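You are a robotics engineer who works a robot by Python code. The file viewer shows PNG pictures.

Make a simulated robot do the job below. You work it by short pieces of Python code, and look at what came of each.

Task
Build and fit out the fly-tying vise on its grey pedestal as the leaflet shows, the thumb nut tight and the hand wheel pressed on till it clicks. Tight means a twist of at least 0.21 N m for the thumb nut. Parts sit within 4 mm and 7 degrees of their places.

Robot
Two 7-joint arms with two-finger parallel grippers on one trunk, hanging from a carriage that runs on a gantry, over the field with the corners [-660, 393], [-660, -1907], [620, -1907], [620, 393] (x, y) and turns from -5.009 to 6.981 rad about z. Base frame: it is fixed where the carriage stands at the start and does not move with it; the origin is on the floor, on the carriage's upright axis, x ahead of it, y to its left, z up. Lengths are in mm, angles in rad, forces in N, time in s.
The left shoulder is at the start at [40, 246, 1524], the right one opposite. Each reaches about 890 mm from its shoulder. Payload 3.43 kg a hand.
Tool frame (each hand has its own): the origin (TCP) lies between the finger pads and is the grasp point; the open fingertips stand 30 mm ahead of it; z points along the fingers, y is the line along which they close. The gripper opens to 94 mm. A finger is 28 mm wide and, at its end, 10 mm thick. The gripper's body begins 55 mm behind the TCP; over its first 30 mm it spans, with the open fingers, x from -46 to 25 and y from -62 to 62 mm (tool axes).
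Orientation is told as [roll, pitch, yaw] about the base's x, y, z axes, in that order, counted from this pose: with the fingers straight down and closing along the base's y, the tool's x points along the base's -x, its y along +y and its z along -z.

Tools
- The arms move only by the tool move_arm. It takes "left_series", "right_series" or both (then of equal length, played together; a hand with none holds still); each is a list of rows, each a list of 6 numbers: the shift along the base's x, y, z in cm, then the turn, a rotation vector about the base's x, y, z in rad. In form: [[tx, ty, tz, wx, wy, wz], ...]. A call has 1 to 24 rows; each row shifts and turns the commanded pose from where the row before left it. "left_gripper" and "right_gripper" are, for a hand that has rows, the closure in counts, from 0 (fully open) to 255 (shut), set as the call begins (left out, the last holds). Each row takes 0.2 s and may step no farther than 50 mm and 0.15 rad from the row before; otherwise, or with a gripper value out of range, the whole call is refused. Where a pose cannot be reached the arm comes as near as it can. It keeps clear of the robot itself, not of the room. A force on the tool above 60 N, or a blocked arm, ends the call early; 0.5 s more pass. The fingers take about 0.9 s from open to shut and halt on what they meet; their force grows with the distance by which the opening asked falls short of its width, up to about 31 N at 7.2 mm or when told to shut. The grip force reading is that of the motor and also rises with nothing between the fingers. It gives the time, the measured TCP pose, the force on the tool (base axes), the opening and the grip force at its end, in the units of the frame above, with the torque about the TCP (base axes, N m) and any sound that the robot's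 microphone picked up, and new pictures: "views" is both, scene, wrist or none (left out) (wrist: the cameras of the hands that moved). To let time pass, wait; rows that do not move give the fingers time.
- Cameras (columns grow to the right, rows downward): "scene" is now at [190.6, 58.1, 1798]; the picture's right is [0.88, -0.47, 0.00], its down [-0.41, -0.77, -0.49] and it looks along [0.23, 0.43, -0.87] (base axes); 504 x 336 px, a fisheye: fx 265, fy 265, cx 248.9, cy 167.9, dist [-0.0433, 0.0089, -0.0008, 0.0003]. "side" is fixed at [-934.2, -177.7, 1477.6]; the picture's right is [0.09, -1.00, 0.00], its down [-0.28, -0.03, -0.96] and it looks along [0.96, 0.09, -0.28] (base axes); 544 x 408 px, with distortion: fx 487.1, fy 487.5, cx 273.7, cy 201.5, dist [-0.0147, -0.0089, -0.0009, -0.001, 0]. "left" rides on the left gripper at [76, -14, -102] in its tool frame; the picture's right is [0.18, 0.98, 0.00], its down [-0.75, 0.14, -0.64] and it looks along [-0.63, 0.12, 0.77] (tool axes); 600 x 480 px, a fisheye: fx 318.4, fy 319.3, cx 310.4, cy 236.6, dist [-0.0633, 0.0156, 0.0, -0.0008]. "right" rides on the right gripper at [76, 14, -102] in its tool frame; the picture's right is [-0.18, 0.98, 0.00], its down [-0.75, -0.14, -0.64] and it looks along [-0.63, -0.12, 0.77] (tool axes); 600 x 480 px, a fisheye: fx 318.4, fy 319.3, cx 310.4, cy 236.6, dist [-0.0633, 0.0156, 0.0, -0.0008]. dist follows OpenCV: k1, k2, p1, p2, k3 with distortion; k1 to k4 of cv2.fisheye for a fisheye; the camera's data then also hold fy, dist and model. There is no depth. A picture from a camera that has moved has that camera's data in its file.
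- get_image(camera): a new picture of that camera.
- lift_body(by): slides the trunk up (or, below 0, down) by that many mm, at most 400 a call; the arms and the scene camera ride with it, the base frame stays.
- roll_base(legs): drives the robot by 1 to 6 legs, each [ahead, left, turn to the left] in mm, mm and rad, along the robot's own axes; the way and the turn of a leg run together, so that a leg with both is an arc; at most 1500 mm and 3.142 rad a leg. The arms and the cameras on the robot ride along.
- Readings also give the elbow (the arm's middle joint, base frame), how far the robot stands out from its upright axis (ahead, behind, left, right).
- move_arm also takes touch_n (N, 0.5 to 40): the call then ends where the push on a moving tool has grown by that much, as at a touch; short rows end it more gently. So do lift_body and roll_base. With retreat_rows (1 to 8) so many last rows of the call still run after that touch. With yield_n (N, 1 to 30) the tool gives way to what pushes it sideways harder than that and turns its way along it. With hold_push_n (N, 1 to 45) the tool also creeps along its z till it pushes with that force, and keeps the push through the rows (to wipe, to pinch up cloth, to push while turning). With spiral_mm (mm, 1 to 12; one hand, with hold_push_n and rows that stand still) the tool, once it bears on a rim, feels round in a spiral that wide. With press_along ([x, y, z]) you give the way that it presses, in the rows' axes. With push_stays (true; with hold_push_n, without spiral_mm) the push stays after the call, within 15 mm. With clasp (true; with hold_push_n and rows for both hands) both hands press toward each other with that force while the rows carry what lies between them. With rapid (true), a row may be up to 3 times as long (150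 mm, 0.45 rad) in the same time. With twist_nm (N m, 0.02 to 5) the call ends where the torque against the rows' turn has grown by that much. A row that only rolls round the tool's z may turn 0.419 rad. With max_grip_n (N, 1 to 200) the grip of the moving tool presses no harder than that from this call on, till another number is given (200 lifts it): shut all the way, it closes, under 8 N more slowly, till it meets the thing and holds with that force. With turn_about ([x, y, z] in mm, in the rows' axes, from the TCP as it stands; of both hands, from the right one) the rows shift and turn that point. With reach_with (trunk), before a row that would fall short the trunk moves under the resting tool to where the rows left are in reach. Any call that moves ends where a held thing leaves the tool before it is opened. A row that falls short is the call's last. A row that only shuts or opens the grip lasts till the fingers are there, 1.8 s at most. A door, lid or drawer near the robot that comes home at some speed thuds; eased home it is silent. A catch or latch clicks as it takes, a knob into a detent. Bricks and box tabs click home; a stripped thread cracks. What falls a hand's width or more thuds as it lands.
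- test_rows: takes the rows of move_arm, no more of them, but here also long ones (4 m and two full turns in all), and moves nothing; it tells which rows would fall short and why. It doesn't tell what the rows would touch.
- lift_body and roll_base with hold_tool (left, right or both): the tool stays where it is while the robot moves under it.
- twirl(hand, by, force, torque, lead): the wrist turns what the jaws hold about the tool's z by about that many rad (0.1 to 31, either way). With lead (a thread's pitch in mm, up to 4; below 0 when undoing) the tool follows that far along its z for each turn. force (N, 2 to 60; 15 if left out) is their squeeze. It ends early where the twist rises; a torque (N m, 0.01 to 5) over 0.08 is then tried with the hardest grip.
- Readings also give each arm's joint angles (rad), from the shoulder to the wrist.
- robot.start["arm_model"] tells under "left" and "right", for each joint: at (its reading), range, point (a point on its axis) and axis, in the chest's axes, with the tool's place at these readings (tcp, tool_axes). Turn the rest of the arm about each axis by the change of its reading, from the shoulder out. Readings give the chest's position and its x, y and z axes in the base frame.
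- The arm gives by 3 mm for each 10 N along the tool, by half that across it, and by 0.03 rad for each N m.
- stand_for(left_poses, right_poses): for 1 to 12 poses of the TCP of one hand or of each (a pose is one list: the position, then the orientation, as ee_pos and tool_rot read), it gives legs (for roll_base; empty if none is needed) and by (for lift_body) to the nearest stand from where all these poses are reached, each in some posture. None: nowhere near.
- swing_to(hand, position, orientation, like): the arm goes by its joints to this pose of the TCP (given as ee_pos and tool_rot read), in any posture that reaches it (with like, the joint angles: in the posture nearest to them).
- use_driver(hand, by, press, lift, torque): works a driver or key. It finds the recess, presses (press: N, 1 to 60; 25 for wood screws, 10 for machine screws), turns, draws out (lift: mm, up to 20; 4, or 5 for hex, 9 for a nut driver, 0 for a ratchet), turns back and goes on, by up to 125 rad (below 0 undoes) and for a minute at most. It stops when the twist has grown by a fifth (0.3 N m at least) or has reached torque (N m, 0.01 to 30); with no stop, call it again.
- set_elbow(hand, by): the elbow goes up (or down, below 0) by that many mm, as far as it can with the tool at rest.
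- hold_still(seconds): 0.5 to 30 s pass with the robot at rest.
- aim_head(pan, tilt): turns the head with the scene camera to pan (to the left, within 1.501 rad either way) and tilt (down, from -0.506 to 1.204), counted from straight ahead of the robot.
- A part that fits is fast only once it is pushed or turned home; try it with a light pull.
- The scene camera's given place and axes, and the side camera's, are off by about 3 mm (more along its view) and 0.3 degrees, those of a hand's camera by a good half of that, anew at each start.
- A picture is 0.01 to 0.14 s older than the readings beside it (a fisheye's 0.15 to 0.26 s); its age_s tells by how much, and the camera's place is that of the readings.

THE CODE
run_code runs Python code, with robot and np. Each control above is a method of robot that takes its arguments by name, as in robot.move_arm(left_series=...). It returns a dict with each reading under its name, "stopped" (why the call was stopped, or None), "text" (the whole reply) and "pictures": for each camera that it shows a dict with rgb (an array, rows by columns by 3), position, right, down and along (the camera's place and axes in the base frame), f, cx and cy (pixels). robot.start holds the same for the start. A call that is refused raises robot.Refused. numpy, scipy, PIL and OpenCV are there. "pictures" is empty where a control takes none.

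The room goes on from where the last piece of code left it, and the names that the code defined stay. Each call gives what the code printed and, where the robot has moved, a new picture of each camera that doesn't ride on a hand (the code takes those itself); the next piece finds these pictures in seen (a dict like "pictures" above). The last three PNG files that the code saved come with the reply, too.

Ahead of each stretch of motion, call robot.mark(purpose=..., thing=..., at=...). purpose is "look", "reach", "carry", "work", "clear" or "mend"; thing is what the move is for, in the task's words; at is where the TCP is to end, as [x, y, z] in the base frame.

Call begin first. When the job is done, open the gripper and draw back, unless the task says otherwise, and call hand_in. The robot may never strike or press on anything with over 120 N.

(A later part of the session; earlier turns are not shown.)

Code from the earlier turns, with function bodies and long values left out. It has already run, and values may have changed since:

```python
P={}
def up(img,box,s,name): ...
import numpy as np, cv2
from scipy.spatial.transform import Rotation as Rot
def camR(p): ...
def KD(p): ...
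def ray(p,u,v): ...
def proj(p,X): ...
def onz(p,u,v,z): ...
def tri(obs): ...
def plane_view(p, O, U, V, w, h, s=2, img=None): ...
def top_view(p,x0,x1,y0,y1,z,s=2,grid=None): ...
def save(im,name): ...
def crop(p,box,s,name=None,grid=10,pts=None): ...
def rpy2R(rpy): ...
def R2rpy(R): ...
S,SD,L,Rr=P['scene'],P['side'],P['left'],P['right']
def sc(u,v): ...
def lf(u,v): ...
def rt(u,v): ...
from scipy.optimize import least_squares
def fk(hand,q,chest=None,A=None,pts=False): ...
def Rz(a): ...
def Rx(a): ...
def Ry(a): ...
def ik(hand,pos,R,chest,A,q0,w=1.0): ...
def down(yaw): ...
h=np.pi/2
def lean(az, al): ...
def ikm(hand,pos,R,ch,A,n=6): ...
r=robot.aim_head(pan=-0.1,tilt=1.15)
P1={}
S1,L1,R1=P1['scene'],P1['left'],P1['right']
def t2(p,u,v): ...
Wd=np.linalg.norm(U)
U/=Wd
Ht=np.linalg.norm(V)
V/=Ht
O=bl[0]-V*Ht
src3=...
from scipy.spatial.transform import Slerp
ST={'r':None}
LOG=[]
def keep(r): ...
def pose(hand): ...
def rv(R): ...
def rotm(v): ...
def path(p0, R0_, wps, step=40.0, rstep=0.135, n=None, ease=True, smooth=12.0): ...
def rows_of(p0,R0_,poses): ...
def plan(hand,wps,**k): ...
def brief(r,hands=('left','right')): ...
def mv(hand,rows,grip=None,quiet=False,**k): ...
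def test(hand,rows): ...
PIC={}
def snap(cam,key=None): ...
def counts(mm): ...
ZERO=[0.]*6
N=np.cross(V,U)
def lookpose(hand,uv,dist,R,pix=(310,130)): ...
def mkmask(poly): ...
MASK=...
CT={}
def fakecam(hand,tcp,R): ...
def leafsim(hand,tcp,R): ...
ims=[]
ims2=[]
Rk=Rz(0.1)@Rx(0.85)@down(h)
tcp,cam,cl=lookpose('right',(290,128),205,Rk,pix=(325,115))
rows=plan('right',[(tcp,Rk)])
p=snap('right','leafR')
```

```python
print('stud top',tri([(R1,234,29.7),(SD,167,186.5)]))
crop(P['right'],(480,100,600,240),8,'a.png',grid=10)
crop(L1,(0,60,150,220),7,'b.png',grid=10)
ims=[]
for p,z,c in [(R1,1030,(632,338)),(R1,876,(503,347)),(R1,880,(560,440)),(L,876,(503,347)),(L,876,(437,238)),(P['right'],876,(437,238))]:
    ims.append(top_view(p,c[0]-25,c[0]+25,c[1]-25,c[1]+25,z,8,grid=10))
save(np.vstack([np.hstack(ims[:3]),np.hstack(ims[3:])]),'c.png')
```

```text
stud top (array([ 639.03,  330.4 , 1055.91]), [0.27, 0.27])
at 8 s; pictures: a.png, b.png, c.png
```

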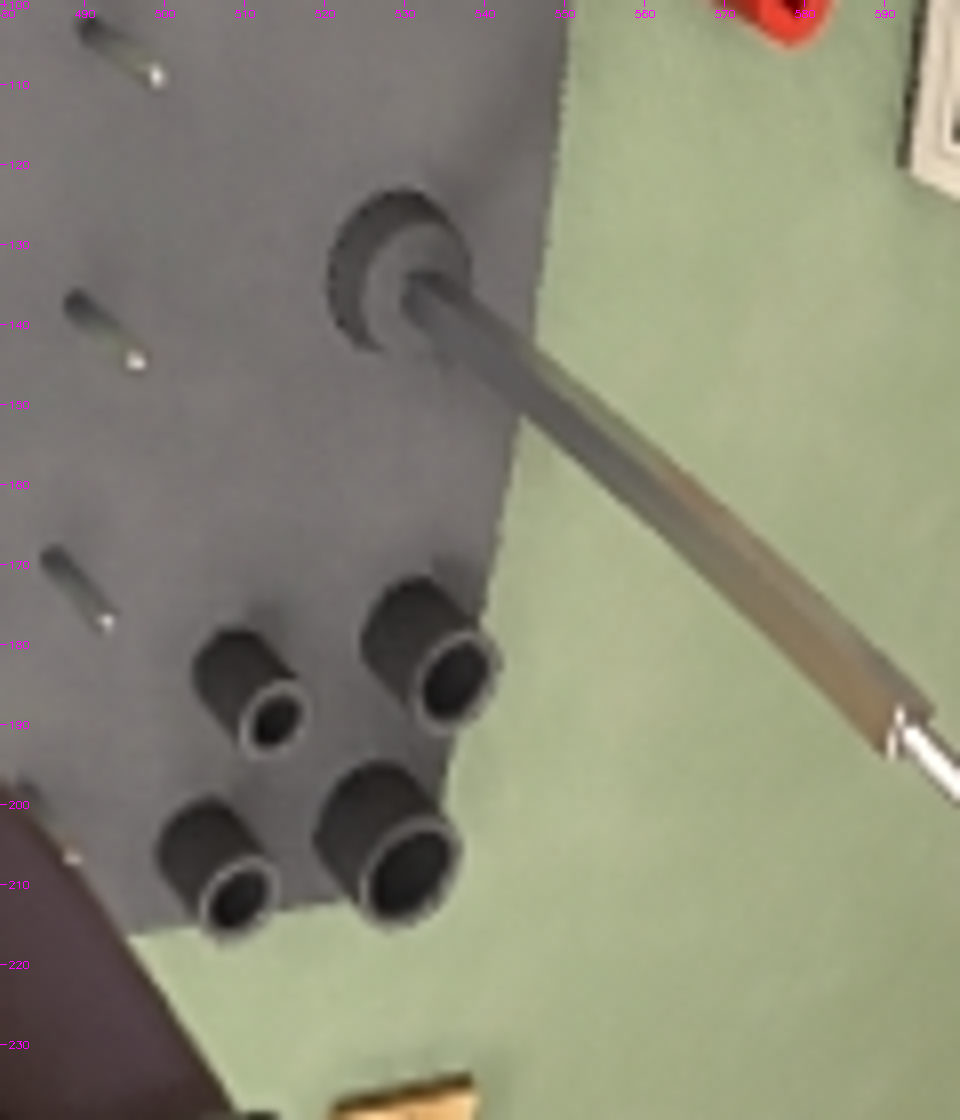

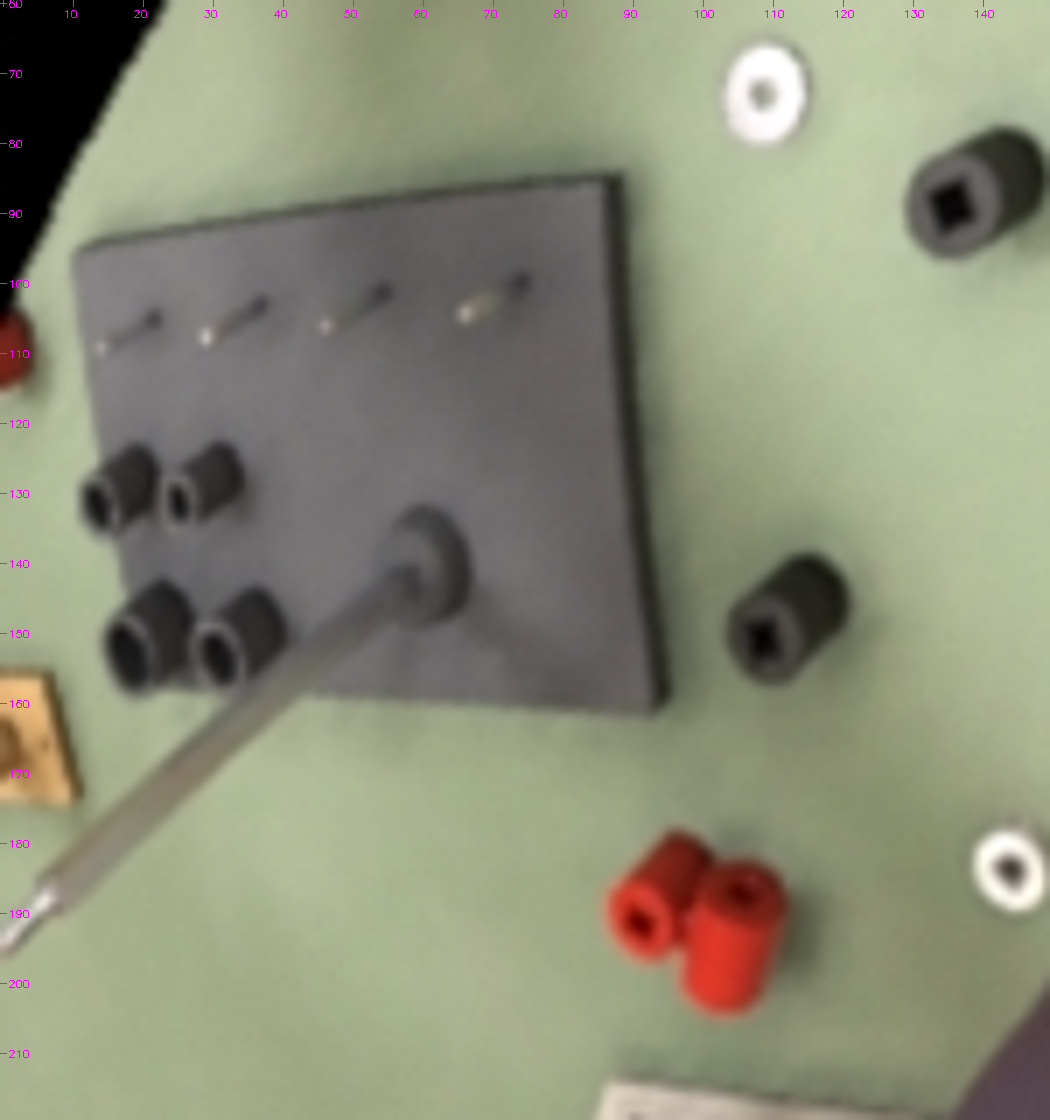

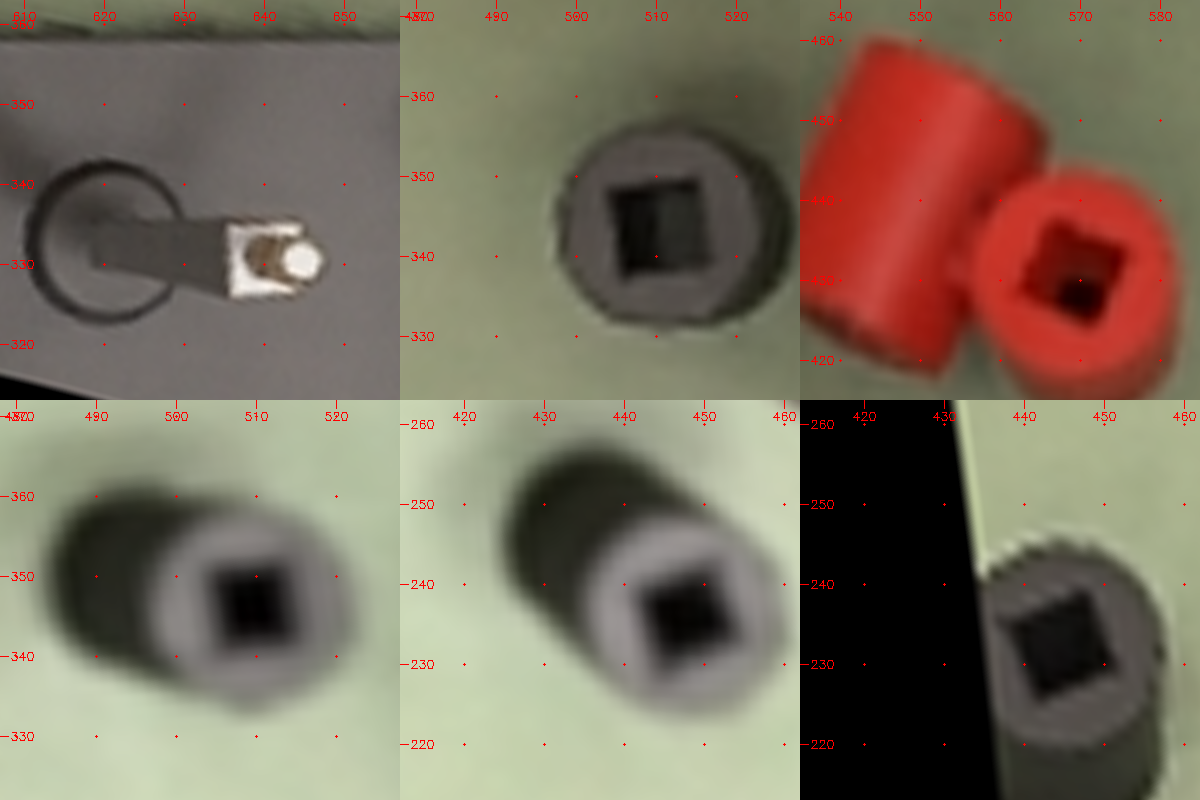

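```python
rad=np.radians
def LP(c,az,al,ahead=15):
    R=lean(rad(az),rad(al)); return np.array(c,float)-R[:,2]*ahead,R
cands=[('spA','left',LP([510,344,870],8,52)),('top','left',LP([639,331,1085],0,52)),('bot','left',LP([639,331,888],0,52)),
('tray','left',LP([340,372,868],24,52)),('grey','left',LP([300,440,890],80,52)),('greytop','left',LP([639,331,1105],60,52)),('crad','left',LP([195,393,860],175,25)),('cradtop','left',LP([639,331,1075],58,25)),
('spB','left',LP([446,233,870],52,35)),('spBtop','left',LP([639,331,1085],30,35)),('head','left',LP([569,431,870],-23,25)),('headtop','left',LP([639,331,1085],90,25)),('washer','left',LP([513,213,852],90,0,28)),('nuttop','left',LP([639,331,1060],90,0,22)),('nuttop','left',LP([639,331,1060],180,0,22)),('nuttop','left',LP([639,331,1060],20,0,22))]
for cz in (1523,1460):
    ch=np.array([612,-120,cz]); A=Rz(1.577); print(ch)
    for nm,hand,(pos,R) in cands:
        q,e,mg=ikm(hand,pos,R,ch,A)
        print(nm,hand,round(e,1),round(mg,2),q,fk(hand,q,ch,A,True)[2][3].round())
```

```text
[ 612 -120 1523]
spA left 0.0 0.62 [ 0.81  0.43 -1.95  0.85 -0.01  0.59 -2.35] [ 249.  142. 1294.]
top left 0.0 0.73 [ 1.1   0.58 -1.72  1.6  -0.45  0.18 -2.27] [ 203.  182. 1383.]
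bot left 0.0 0.6 [ 0.86  0.22 -1.96  0.84 -0.12  0.51 -2.37] [ 318.  165. 1294.]
tray left 0.0 0.67 [ 0.72  0.61 -1.85  0.7   0.15  0.72 -2.21] [ 196.  105. 1295.]
grey left 0.0 1.05 [ 0.5   0.69 -1.4   1.08  0.27 -0.19 -1.91] [ 172.   56. 1279.]
greytop left 0.0 0.56 [ 0.54  0.54 -1.4   1.95  0.21 -0.96 -2.31] [ 216.   81. 1264.]
crad left 0.0 0.71 [ 0.46  0.36 -0.55  0.74 -0.24 -1.11 -1.09] [ 261.   86. 1246.]
cradtop left 0.0 0.47 [ 1.15  0.32 -1.68  1.72 -1.   -0.71 -0.97] [ 286.  220. 1386.]
spB left 0.0 0.83 [ 0.48  0.81 -1.66  1.6   0.12 -0.42 -2.17] [ 141.   33. 1294.]
spBtop left 0.0 0.72 [ 0.95  0.53 -1.46  1.79 -0.74 -0.54 -1.82] [ 220.  169. 1345.]
head left 23.6 0.14 [ 0.77 -0.21  0.34  0.18 -0.   -1.07  1.09] [ 424.  172. 1304.]
headtop left 0.0 0.42 [ 0.33  0.11 -0.84  1.74 -0.55 -1.59 -1.76] [ 352.   48. 1209.]
washer left 0.0 0.63 [ 0.05  0.22 -0.6   1.41 -0.74 -1.25 -1.83] [ 307.  -38. 1191.]
nuttop left 0.0 0.34 [ 1.46 -0.   -2.    1.35 -1.13 -0.02 -0.2 ] [ 394.  254. 1472.]
nuttop left 0.0 0.34 [ 1.46 -0.   -2.    1.35 -1.13 -0.02  1.37] [ 393.  254. 1471.]
nuttop left 0.0 0.34 [ 1.46 -0.01 -2.    1.35 -1.13 -0.02 -1.42] [ 394.  254. 1472.]
[ 612 -120 1460]
spA left 0.0 0.62 [ 0.91  0.61 -1.89  1.19 -0.13  0.45 -2.38] [ 195.  145. 1272.]
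top left 0.0 0.78 [ 1.15  0.64 -1.62  1.73 -0.56  0.14 -2.19] [ 185.  181. 1341.]
bot left 0.0 0.64 [ 0.96  0.38 -1.9   1.17 -0.22  0.36 -2.36] [ 267.  179. 1265.]
tray left 0.0 0.71 [ 0.83  0.83 -1.81  1.09 -0.    0.57 -2.29] [ 135.   97. 1285.]
grey left 0.0 0.98 [ 0.4   0.83 -1.17  1.37  0.15 -0.31 -2.03] [ 135.   27. 1234.]
greytop left 0.0 0.42 [ 0.89  0.59 -1.57  2.09 -0.12 -1.09 -1.79] [ 201.  150. 1273.]
crad left 0.0 0.75 [ 0.47  0.49 -0.55  1.   -0.72 -1.24 -0.66] [ 219.   80. 1199.]
cradtop left 0.0 0.43 [ 1.46  0.28 -1.84  1.85 -1.03 -0.54 -0.68] [ 299.  249. 1413.]
spB left 0.0 0.68 [ 0.51  0.93 -1.61  1.83  0.04 -0.53 -2.15] [ 112.   27. 1261.]
spBtop left 0.0 0.6 [ 1.12  0.55 -1.49  1.91 -0.87 -0.5  -1.59] [ 215.  193. 1328.]
head left 0.0 0.23 [ 0.73 -0.17  0.18  0.39 -0.49 -1.24  1.62] [ 416.  164. 1230.]
headtop left 0.0 0.31 [ 1.69 -0.01 -2.06  1.78 -1.16 -0.41  0.21] [ 396.  256. 1485.]
washer left 0.0 0.49 [-0.08  0.09 -0.35  1.63 -0.88 -1.5  -1.91] [ 346.  -78. 1120.]
nuttop left 0.0 0.35 [ 1.64  0.   -2.03  1.49 -1.12  0.11 -0.08] [ 390.  258. 1470.]
nuttop left 0.0 0.35 [ 1.64  0.01 -2.03  1.49 -1.12  0.1   1.49] [ 390.  258. 1470.]
nuttop left 0.0 0.35 [ 1.64  0.   -2.03  1.49 -1.12  0.11 -1.3 ] [ 390.  258. 1470.]
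at 8 s; pictures: none, as the robot has not moved
```

```python
Rl=lean(h,1.05); tcpL,cam,cl=lookpose('left',(150,250),205,Rl,pix=(300,110)); print(tcpL,cam,cl)
save(leafsim('left',tcpL,Rl),'a.png')
pl,RL0=pose('left')
def mid(R0_,R1_,t): return rotm(t*rv(R1_@R0_.T))@R0_
wl=[(pl+(tcpL-pl)*.35+[0,0,30],lean(rad(200),0.25)),(pl+(tcpL-pl)*.7+[0,0,30],lean(rad(140),0.62)),(tcpL,Rl)]
rowsL=plan('left',wl,rstep=.147,n=24,ease=False)
Rp=Rz(rad(45))@Rx(rad(60))@down(h); tcpR=np.array([855,115,1100])-Rp@np.array([76,14,-102]); print(tcpR)
pr,RR0=pose('right')
rowsR=plan('right',[([590,470,1165],mid(RR0,Rp,.2)),([735,310,1170],mid(RR0,Rp,.65)),(tcpR,Rp)],n=18)+[ZERO]*6
print(np.linalg.norm(np.array(rowsL)[:,3:],axis=1).max(),np.linalg.norm(np.array(rowsR)[:,:3],axis=1).max())
print(robot.test_rows(left_series=rowsL,right_series=rowsR))
```

```text
[357.67 439.89 934.93] [ 343.37  389.97 1051.5 ] 63.13345891958818
[ 775.57  214.23 1114.82]
0.13834942293413013 2.7768115365388932
{'stopped': None, 'text': 'every row is in reach', 'every row is in reach': '', 'pictures': {}}
at 8 s; pictures: scene, side, a.png
```

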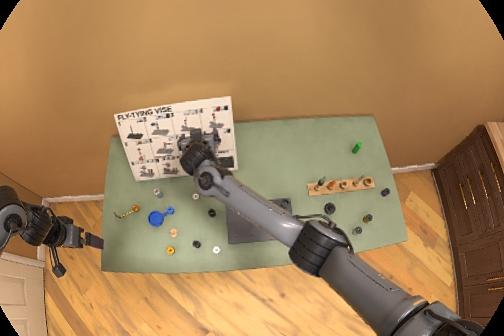

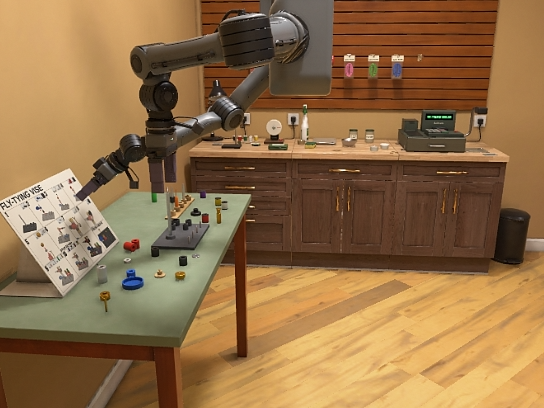

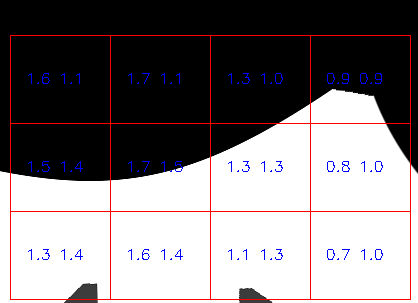

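```python
Rl=lean(h,0.98); tcpL=np.array([368,445,952.])
wl=[(pl+(tcpL-pl)*.35+[0,0,30],lean(rad(200),0.25)),(pl+(tcpL-pl)*.7+[0,0,30],lean(rad(140),0.6)),(tcpL,Rl)]
rowsL=plan('left',wl,rstep=.147,n=24,ease=False)
print(robot.test_rows(left_series=rowsL,right_series=rowsR)['text'])
robot.mark(purpose='look',thing='leaflet',at=tcpL.tolist())
r=keep(robot.move_arm(left_series=rowsL,right_series=rowsR,left_gripper=counts(52)))
brief(r)
p=snap('left','leafL'); q=snap('right','park')
save(plane_view(p,O+V*195,U,V,320,110,5),'a.png')
crop(q,(0,0,600,480),2,'b.png',grid=50)
crop(p,(0,0,600,480),2,'c.png',grid=50)
for hd,pp in (('left',p),('right',q)): print(pose(hd)[1].T@(pp['position']-pose(hd)[0]), np.degrees(rv(pose(hd)[1].T@camR(pp)@CT[hd][1].T)))
print(np.degrees(rv(pose('left')[1]@Rl.T)),np.degrees(rv(pose('right')[1]@Rp.T)))
```

```text
every row is in reach
t=13.8 stopped=None
 left pos [365.8, 443.0, 950.8] rot [-0.007, 0.977, -1.576] F [-0.4, -0.4, -0.8] T [0.04, -0.02, 0.03] open 51.7 grip 0.1 q [1.176, 0.435, -2.562, 1.281, 0.363, -0.834, -0.955]
 right pos [773.4, 212.2, 1113.0] rot [-0.008, -1.054, 2.366] F [0.5, -0.6, -0.2] T [-0.01, 0.02, 0.0] open 94.1 grip 0.0 q [-0.421, 1.026, -0.513, 2.232, -0.051, -0.227, 0.56] 
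 chest [611.5, -122.6, 1525.3] left joints allow a turn about the tool's z of: [1.92, -6.283] right joints allow a turn about the tool's z of: [2.618, -3.665]
[  76.04  -12.09 -101.75] [0.02 0.05 0.03]
[  77.18   13.51 -101.92] [-0.08  0.03  0.05]
[-0.17  0.22  0.03] [0.44 0.12 0.16]
at 14 s; pictures: scene, side, a.png, b.png, c.png
```

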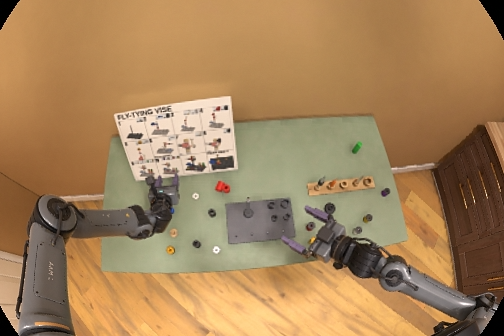

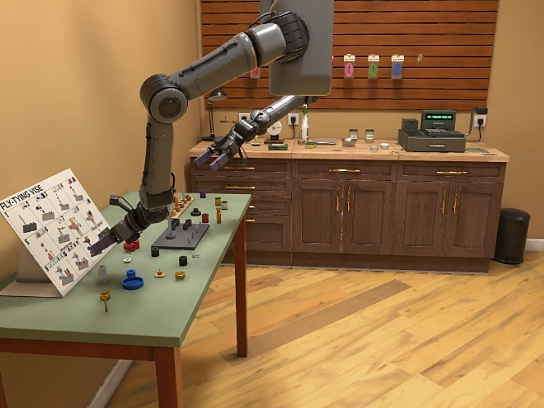

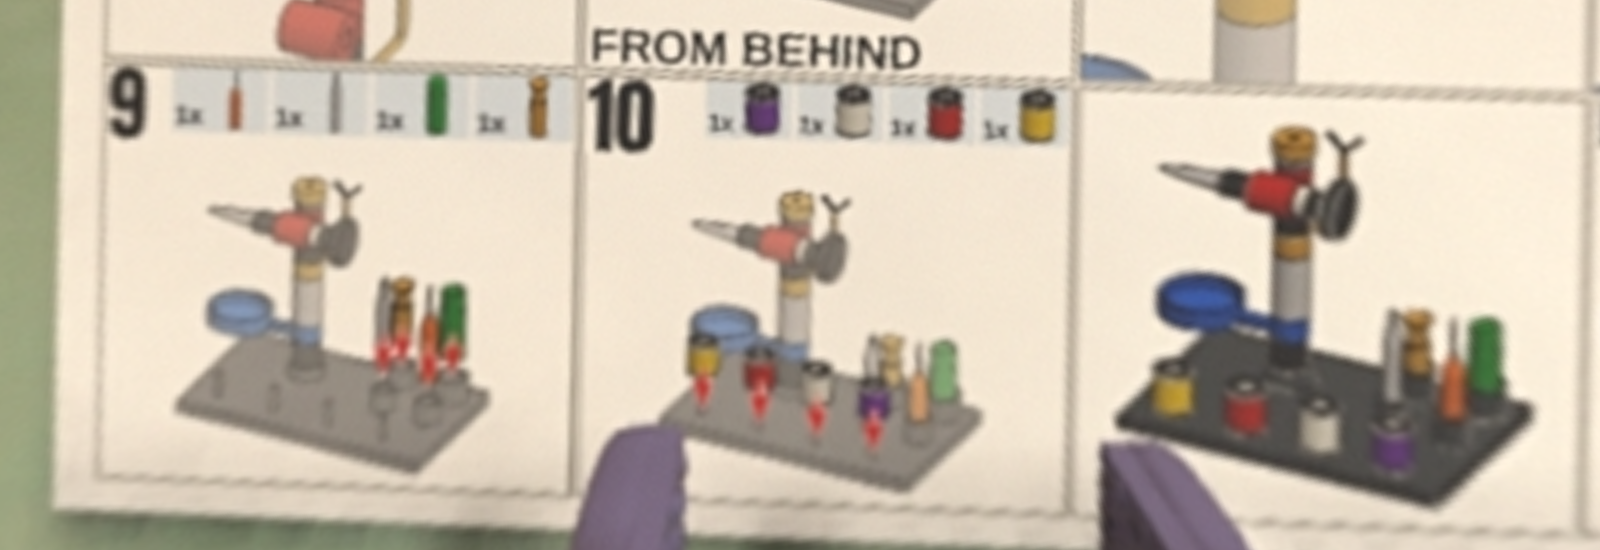

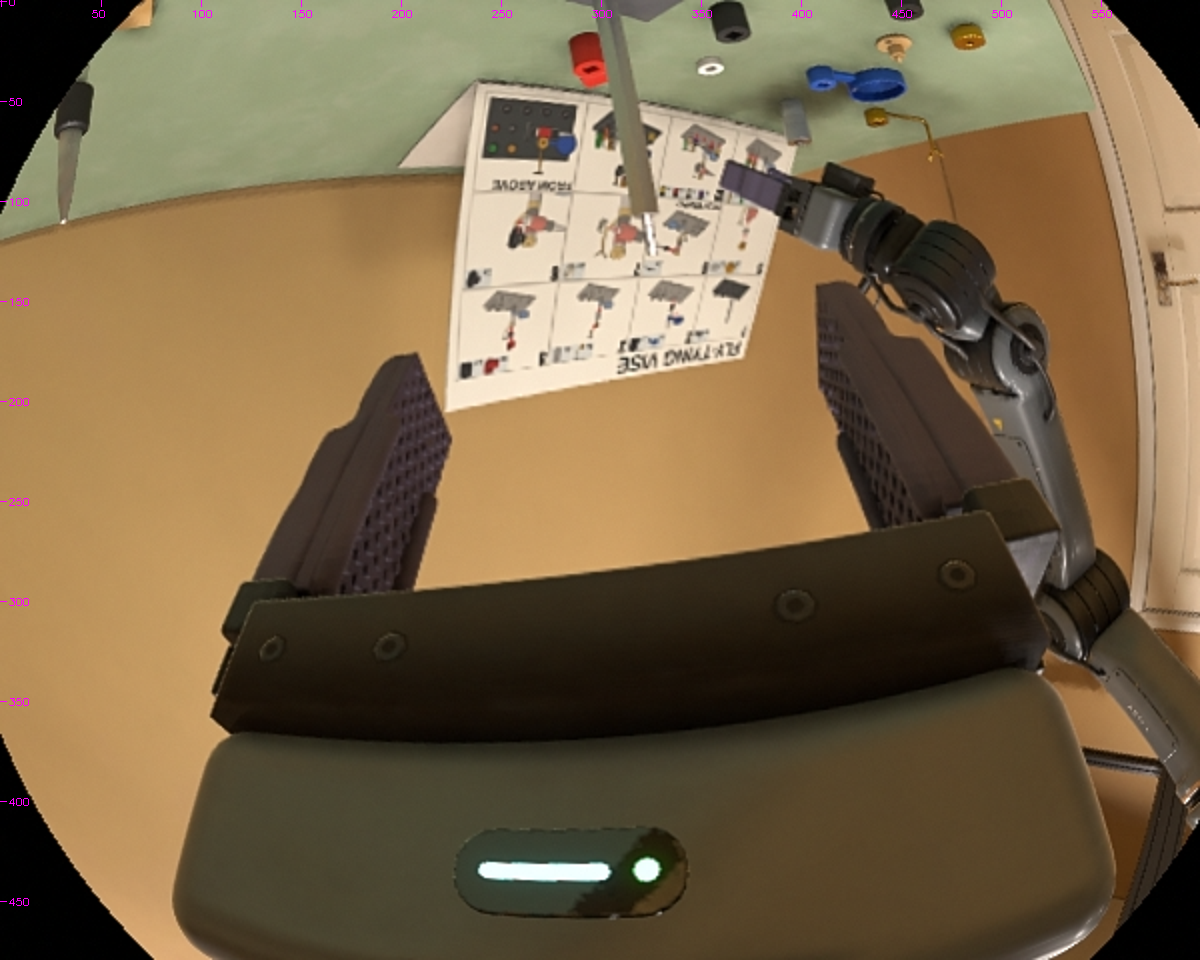

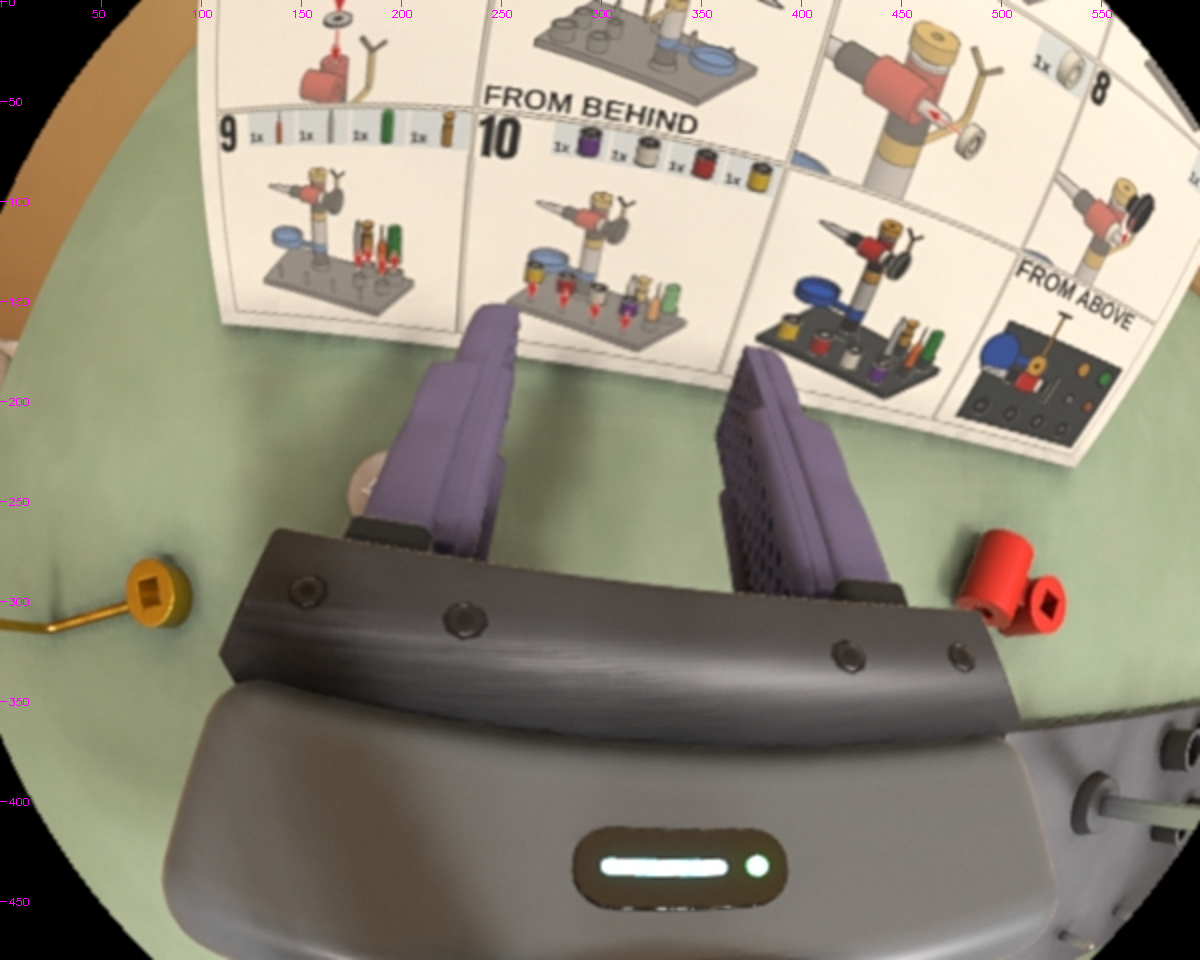

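```python
src4=r'''
from scipy.ndimage import map_coordinates, gaussian_filter
def unit(v): v=np.asarray(v,float); return v/np.linalg.norm(v)
def basis(a):
    a=unit(a); e=np.array([1.,0,0]) if abs(a[0])<.9 else np.array([0,1.,0])
    u=unit(e-a*(a@e)); return u,np.cross(a,u),a
def circ(c,a,r,n=32,t0=0,t1=2*np.pi,u=None):
    u_,v_,a=basis(a)
    if u is not None: u_=u; v_=np.cross(a,u)
    t=t0+(np.arange(n)+.5)/n*(t1-t0)
    X=np.asarray(c)+r*(np.cos(t)[:,None]*u_+np.sin(t)[:,None]*v_)
    return X,(-np.sin(t)[:,None]*u_+np.cos(t)[:,None]*v_)
def seg(A,B,n=6,m=0.12):
    A=np.asarray(A,float);B=np.asarray(B,float); t=np.linspace(m,1-m,n)
    return A+t[:,None]*(B-A),np.tile(unit(B-A),(n,1))
def cat(L): return np.vstack([l[0] for l in L]),np.vstack([l[1] for l in L])
def sq(c,a,side,u,n=4):
    a=unit(a); u=unit(u-a*(a@u)); v=np.cross(a,u); s=side/2; c=np.asarray(c,float)
    K=[c+s*(u+v),c+s*(-u+v),c+s*(-u-v),c+s*(u-v)]
    return cat([seg(K[i],K[(i+1)%4],n,0.22) for i in range(4)])
def cyl(c,a,r,hh,cam,top=True,bot=True,side=True,n=28,ns=5,r2=None):
    # c: centre of the face nearer the camera ('top'); the body runs hh along -a
    a=unit(a); c=np.asarray(c,float); d=cam-c; d=d-a*(a@d); D=np.linalg.norm(d); u=d/D; v=np.cross(a,u)
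    ph=np.arccos(np.clip(r/D,-1,0.98)); L=[]; r2=r if r2 is None else r2
    if top: L.append(circ(c,a,r,n,u=u))
    if bot: L.append(circ(c-a*hh,a,r2,n//2,-ph*.9,ph*.9,u=u))
    if side:
        for s in (-1,1):
            e=(np.cos(ph)*u+s*np.sin(ph)*v); L.append(seg(c+r*e,c+r2*e-a*hh,ns))
    return cat(L)
def prep(p):
    if 'lin' not in p: p['lin']=[gaussian_filter(p['rgb'][...,k].astype(float),0.4) for k in range(3)]
    return p['lin']
def withpose(p,d):
    q=dict(p); q['position']=np.asarray(p['position'])+d[:3]; C=rotm(d[3:6])@camR(p)
    q['right'],q['down'],q['along']=C.T; return q
def edges(p,X,T,rng=3.0,thr=3.0):
    uv=proj(p,X); t=proj(p,X+T*0.05)-uv; t/=np.maximum(np.linalg.norm(t,axis=1,keepdims=True),1e-9)
    nrm=np.stack([-t[:,1],t[:,0]],1)
    s=np.arange(-rng-1,rng+1.001,0.125); lin=prep(p); prof=0
    for o in (-.6,0,.6):
        Q=uv[:,None]+s[None,:,None]*nrm[:,None]+o*t[:,None]
        prof=prof+np.stack([map_coordinates(c,[Q[...,1],Q[...,0]],order=1,mode='nearest') for c in lin],-1)/3
    g=np.linalg.norm(prof[:,10:]-prof[:,:-10],axis=2)/1.25/1.73; sg=s[5:-5]
    ismax=np.zeros_like(g,bool); ismax[:,1:-1]=(g[:,1:-1]>=g[:,:-2])&(g[:,1:-1]>=g[:,2:])
    score=np.sqrt(g)*np.exp(-.5*(sg/(rng*.7))**2)*ismax
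    k=score.argmax(1); I=np.arange(len(k)); gm=g[I,k]
    W=np.clip(g-gm[:,None]*.7,0,None)*(abs(sg[None]-sg[k][:,None])<1.0)
    off=(W*sg).sum(1)/np.maximum(W.sum(1),1e-9)
    H,Wd_=p['rgb'].shape[:2]
    ok=(gm>thr)&(score[I,k]>0)&(uv[:,0]>2)&(uv[:,0]<Wd_-3)&(uv[:,1]>2)&(uv[:,1]<H-3)
    if p.get('mask') is not None:
        ok&=p['mask'][np.clip(uv[:,1].round().astype(int),0,H-1),np.clip(uv[:,0].round().astype(int),0,Wd_-1)]>0
    return uv+off[:,None]*nrm,nrm,ok*np.clip(gm/12,0.25,1)
def fit(models,x0,sig,rngs=(4,3,2,1.5),verbose=True,thr=3.0):
    # models: list of f(x)->(pic,X,T); x0,sig: dicts (sig 0: fixed)
    x=dict(x0); keys=[k for k in x0 if sig.get(k,0)>0]
    v0=np.array([x0[k] for k in keys],float); sg=np.array([sig[k] for k in keys],float); v=v0.copy()
    def D(v): return {**x0,**dict(zip(keys,v))}
    for rng in rngs:
        E=[edges(*m(D(v)),rng=rng,thr=thr) for m in models]
        def res(z):
            d=D(v0+z*sg); out=[]
            for m,(e,nr,w) in zip(models,E):
                p,X,T=m(d); r_=((proj(p,X)-e)*nr).sum(1)/0.4
                out.append(w*r_/np.sqrt(np.sqrt(1+(r_/1.0)**2*(1+(r_/4)**2))))
            return np.r_[np.concatenate(out),z]
        s=least_squares(res,(v-v0)/sg,max_nfev=15,diff_step=None,x_scale=1.0); v=v0+s.x*sg
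    x=D(v)
    if verbose:
        sd=np.sqrt(np.diag(np.linalg.inv(s.jac.T@s.jac)))*sg
        rr=np.concatenate([((proj(*m(x)[:2])-e)*nr).sum(1)[w>0] for m,(e,nr,w) in zip(models,E)])
        print(' '.join('%s=%.2f(%.2f)'%(k,a,b) for k,a,b in zip(keys,v,sd)),'| n=%d med=%.2f'%(len(rr),np.median(abs(rr))))
    return x
def show(models,x,name='a.png',size=400,cols=3,pad=8):
    ims=[]
    for m in models:
        p,X,T=m(x); uv=proj(p,X); c=(uv.min(0)+uv.max(0))/2; hw=(uv.max(0)-uv.min(0)).max()/2+pad; s=size/2/hw
        M=np.array([[s,0,size/2-c[0]*s],[0,s,size/2-c[1]*s]])
        im=cv2.warpAffine(p['rgb'],M,(size,size),flags=cv2.INTER_CUBIC)
        im=(255*(im/255.)**0.8).astype(np.uint8)
        for u,v in uv: cv2.circle(im,(int(round((u-c[0])*s+size/2)),int(round((v-c[1])*s+size/2))),1,(0,255,255),-1)
        ims.append(im)
    cols=min(cols,len(ims))
    while len(ims)%cols: ims.append(ims[0]*0)
    out=np.vstack([np.hstack(ims[i:i+cols]) for i in range(0,len(ims),cols)])
    if name: save(out,name)
    return out
EZ=np.array([0,0,1.])
def dirz(deg): return np.array([np.cos(np.radians(deg)),np.sin(np.radians(deg)),0.])
'''
open('lib4.py','w').write(src4); exec(src4)
PIC['scene2']=snap('scene'); PIC['side2']=snap('side')
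L0,R0p,LL,PK,LR=PIC['left0'],PIC['right0'],PIC['leafL'],PIC['park'],PIC['leafR']
def c2(box,s,X,Y): return (box[0]+X/s-.5,box[1]+Y/s-.5)
bR=(480,100);bL=(0,60)
for i,(a,b) in enumerate([((156,76),(465,314)),((136,360),(325,326)),((107,622),(206,336)),((72,857),(102,348))]):
    print('pin',i,tri([(R0p,*c2(bR,8,*a)),(L1,*c2(bL,7,*b))]))
for nm,a,b,c in [('FL',(276,716),(179,498),(942,124)),('FR',(239,898),(99,502),(786,187)),('BL',(454,676),(220,654),None),('BR',(408,870),(128,651),(839,361))]:
    o=[(R0p,*c2(bR,8,*a)),(L1,*c2(bL,7,*b))]
    if c: o.append((R1,*c2((0,0),5,*c)))
    print(nm,tri(o))
crop(PK,(270,0,500,140),6,'a.png')
print('stud',tri([(R1,234.3,29.7),(PK,326,127)]),'shoulder',tri([(R1,241.5,28.6),(PK,322.3,106),(R0p,*c2(bR,8,912,732))]))
```

```text
pin 0 (array([588.74, 253.21, 886.45]), [1.2, 1.2])
pin 1 (array([643.73, 253.15, 886.77]), [1.5, 1.5])
pin 2 (array([699.27, 253.37, 885.76]), [1.04, 1.04])
pin 3 (array([755.04, 253.94, 884.58]), [0.65, 0.65])
FL (array([728.97, 301.81, 883.46]), [2.02, 1.11, 2.57])
FR (array([773.5 , 301.57, 883.72]), [0.87, 1.45, 2.03])
BL (array([722.36, 352.11, 883.32]), [0.88, 0.88])
BR (array([773.76, 351.76, 883.14]), [1.24, 0.83, 1.27])
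stud (array([ 641.41,  330.77, 1045.71]), [0.43, 0.43]) shoulder (array([ 639.85,  332.43, 1025.27]), [1.88, 1.67, 2.54])
at 14 s; pictures: a.png
```

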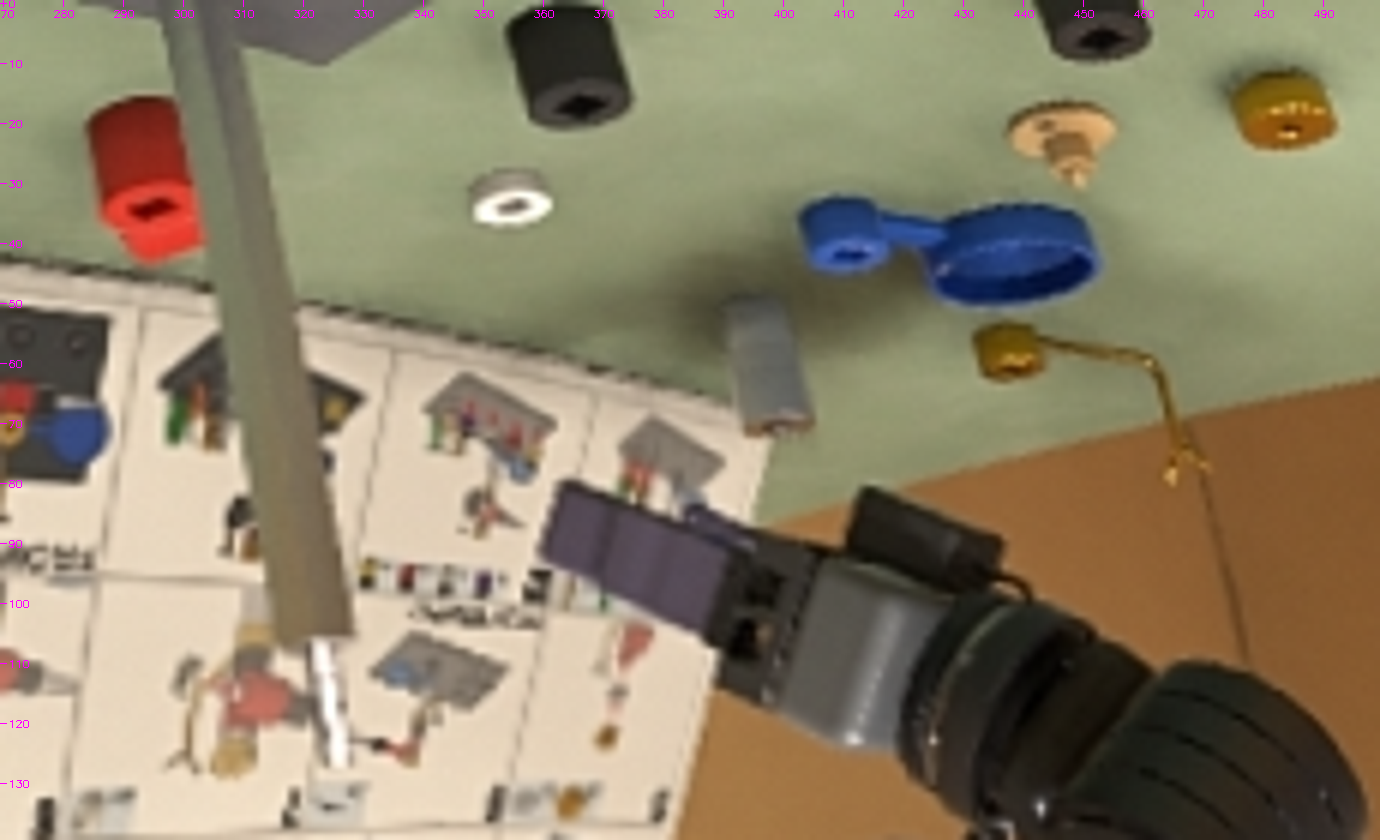

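```python
def h2(X,Y): return (X/2-.25,Y/2-.25)
cL=lambda X,Y:c2((0,60),7,X,Y); cR=lambda X,Y:c2((480,100),8,X,Y); cR1=lambda X,Y:c2((200,0),5,X,Y); cR1b=lambda X,Y:c2((0,0),5,X,Y); cP=lambda X,Y:c2((270,0),6,X,Y)
OBS={
'ring':{'left0':h2(584,309),'left1':cL(1010,870),'right0':h2(1134,50),'right1':cR1(1147,346),'park':cP(512,206)},
'washer':{'left1':cL(764,93),'right0':h2(923,103)},
'nut':{'left0':h2(339,164),'left1':h2(395,155),'park':cP(1290,131)},
'spA':{'left0':h2(483,372),'left1':cL(763,638),'right0':h2(1088,115),'right1':cR1(908,96),'park':cP(581,104)},
'spB':{'left0':h2(353,288),'left1':cL(952,205),'right0':h2(961,13),'park':cP(1101,39)},
'tray':{'left0':h2(536,184),'right1':h2(988,76),'park':cP(849,254)},
'grey':{'left0':h2(645,145),'left1':h2(425,431),'right1':h2(1064,181),'park':cP(781,428)},
'head':{'left0':h2(580,447),'left1':cL(642,920),'right0':h2(1159,197),'right1':cR1(720,456),'park':cP(152,208),'leafL':h2(1049,605)},
'crad':{'left1':h2(556,373),'right1':h2(1131,120),'park':cP(1013,369),'leafL':h2(150,594)},
'pin0':{'right0':cR(156,76),'left1':cL(465,314)},'pin1':{'right0':cR(136,360),'left1':cL(325,326)},'pin2':{'right0':cR(107,622),'left1':cL(206,336)},'pin3':{'right0':cR(72,857),'left1':cL(102,348)},
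'FL':{'right0':cR(276,716),'left1':cL(179,498),'right1':cR1b(942,124)},'FR':{'right0':cR(239,898),'left1':cL(99,502),'right1':cR1b(786,187)},
'BL':{'right0':cR(454,676),'left1':cL(220,654),'right1':h2(405,118)},'BR':{'right0':cR(408,870),'left1':cL(128,651),'right1':cR1b(839,361)},
'stud':{'right1':cR1(174,151),'park':cP(340,766)},'shoulder':{'right0':cR(912,732),'park':cP(314,638),'left1':cL(48,897)},
'pedBL':{'left0':h2(518,417),'right0':h2(1104,176),'right1':cR1(706,230),'park':cP(322,65),'left1':cL(655,712)},
'leafbl':{'left0':h2(768,19),'left1':h2(549,476),'right1':h2(1119,246),'leafL':h2(222,324)},
'leafbr':{'left0':h2(658,486),'left1':h2(174,430),'right1':h2(629,294),'leafL':h2(1073,465),'park':h2(478,82)},
}
HAND={'left0':'left','left1':'left','leafL':'left','right0':'right','right1':'right','park':'right'}
def corr(p,hand,mount,d=np.zeros(6)):
    R=p['tcp'][hand][1]
    return withpose(p,np.r_[R@mount[:3]+d[:3],R@mount[3:]+d[3:]])
names=list(OBS); pics=list(HAND)
X0=np.array([tri([(PIC[k],*uv) for k,uv in OBS[n].items()])[0] for n in names])
sm=np.array([1.5]*3+[rad(.2)]*3); sp=np.array([.7]*3+[rad(.07)]*3)
def unpack(z):
    M={'left':z[:6]*sm,'right':z[6:12]*sm}; D={k:z[12+6*i:18+6*i]*sp for i,k in enumerate(pics)}
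    return M,D,X0+z[12+6*len(pics):].reshape(-1,3)
def res(z):
    M,D,X=unpack(z); Q={k:corr(PIC[k],HAND[k],M[HAND[k]],D[k]) for k in pics}
    return np.r_[np.concatenate([(proj(Q[k],X[i])-uv)/.4 for i,n in enumerate(names) for k,uv in OBS[n].items()]),z[:12+6*len(pics)]]
s=least_squares(res,np.zeros(12+6*len(pics)+X0.size),loss='soft_l1',f_scale=2)
M,D,X=unpack(s.x); PT=dict(zip(names,X))
print('rms px',np.sqrt(np.mean(s.fun[:-48]**2))*.4)
for k in M: print(k,M[k][:3],np.degrees(M[k][3:]))
for k in D: print(k,D[k][:3],np.degrees(D[k][3:]))
for n in names: print(n,PT[n])
```

```text
rms px 0.26736497220545713
left [ 1.64 -0.84 -1.75] [-0.05 -0.04  0.07]
right [-2.38  0.5   0.32] [0.06 0.08 0.16]
left0 [-0.56  0.39  0.46] [ 0.02  0.01 -0.04]
left1 [ 0.25  0.32 -0.74] [-0.01  0.1  -0.08]
leafL [-0.31 -0.42  0.41] [-0.03 -0.03  1.46]
right0 [ 0.24  0.14 -0.  ] [ 0.02  0.   -0.02]
right1 [ 0.02 -0.11 -0.87] [-0.02 -0.03 -0.03]
park [ 0.33 -0.32  0.63] [ 0.03 -0.02  0.02]
ring [450.8  417.37 854.96]
washer [515.88 211.3  849.  ]
nut [347.58 217.3  864.66]
spA [510.37 345.23 872.87]
spB [447.09 234.65 873.47]
tray [352.72 368.23 864.69]
grey [306.47 435.23 896.35]
head [569.33 432.82 875.56]
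crad [205.49 386.12 862.25]
pin0 [591.26 252.51 885.06]
pin1 [646.08 252.11 885.55]
pin2 [701.53 252.1  884.73]
pin3 [757.05 252.36 883.8 ]
FL [731.32 301.54 881.37]
FR [775.7  301.02 881.86]
BL [725.88 351.82 881.09]
BR [776.2  351.78 880.72]
stud [ 640.18  332.33 1047.91]
shoulder [ 641.37  332.25 1026.41]
pedBL [561.44 376.48 859.88]
leafbl [198.37 502.01 852.77]
leafbr [618.61 512.21 853.29]
at 14 s; pictures: none, as the robot has not moved
```

```python
r=robot.get_image(camera='left'); p=r['pictures']['left']; print(r['text'],p['age_s'],p['position'],LL['position'],LL['age_s'])
print(np.degrees(rv(camR(p)@camR(LL).T)))
save(np.hstack([crop(LL,(40,260,140,340),6),crop(p,(40,260,140,340),6)]),'a.png')
r2=robot.get_image(camera='right'); q=r2['pictures']['right']
save(np.hstack([crop(PK,(280,60,380,140),6),crop(q,(280,60,380,140),6)]),'b.png')
```

```text
taken 0.203 [ 354.2  401.2 1070.8] [ 354.2  401.2 1070.8] 0.203
[-0.  0. -0.]
at 14 s; pictures: a.png, b.png
```

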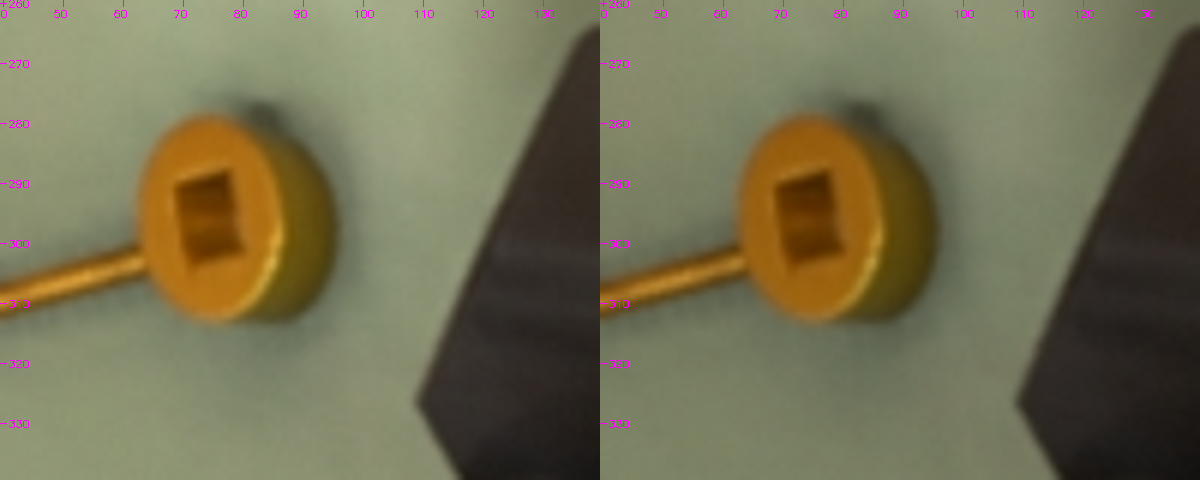

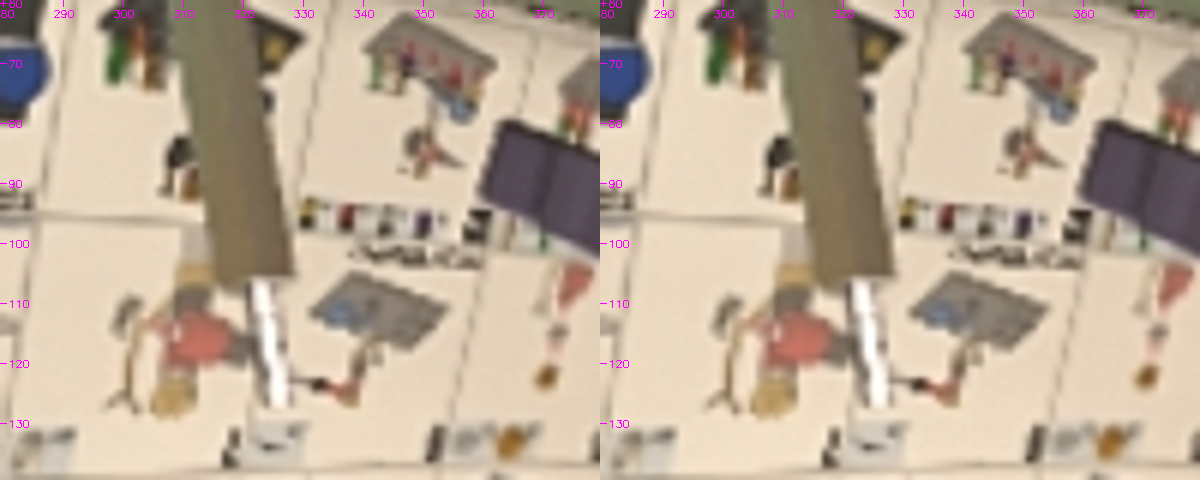

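```python
r=keep(robot.hold_still(seconds=0.5)); brief(r)
p=snap('left','leafL2'); print(p['position'],np.degrees(rv(camR(p)@camR(LL).T)))
save(np.hstack([crop(LL,(40,260,140,340),6),crop(p,(40,260,140,340),6)]),'a.png')
```

```text
t=14.3 stopped=None
 left pos [365.7, 443.0, 950.9] rot [-0.001, 0.978, -1.571] F [0.8, 0.2, -0.6] T [0.0, -0.02, -0.02] open 51.7 grip 0.0 q [1.176, 0.435, -2.564, 1.283, 0.367, -0.831, -0.953]
 right pos [773.4, 212.4, 1113.1] rot [-0.008, -1.054, 2.366] F [0.4, -0.1, 0.4] T [-0.04, -0.04, 0.04] open 94.1 grip 0.1 q [-0.421, 1.026, -0.513, 2.232, -0.051, -0.227, 0.56] 
 chest [611.5, -122.6, 1525.2]
[ 354.1  400.4 1072. ] [ 0.13 -0.25 -0.05]
at 14 s; pictures: scene, side, a.png
```

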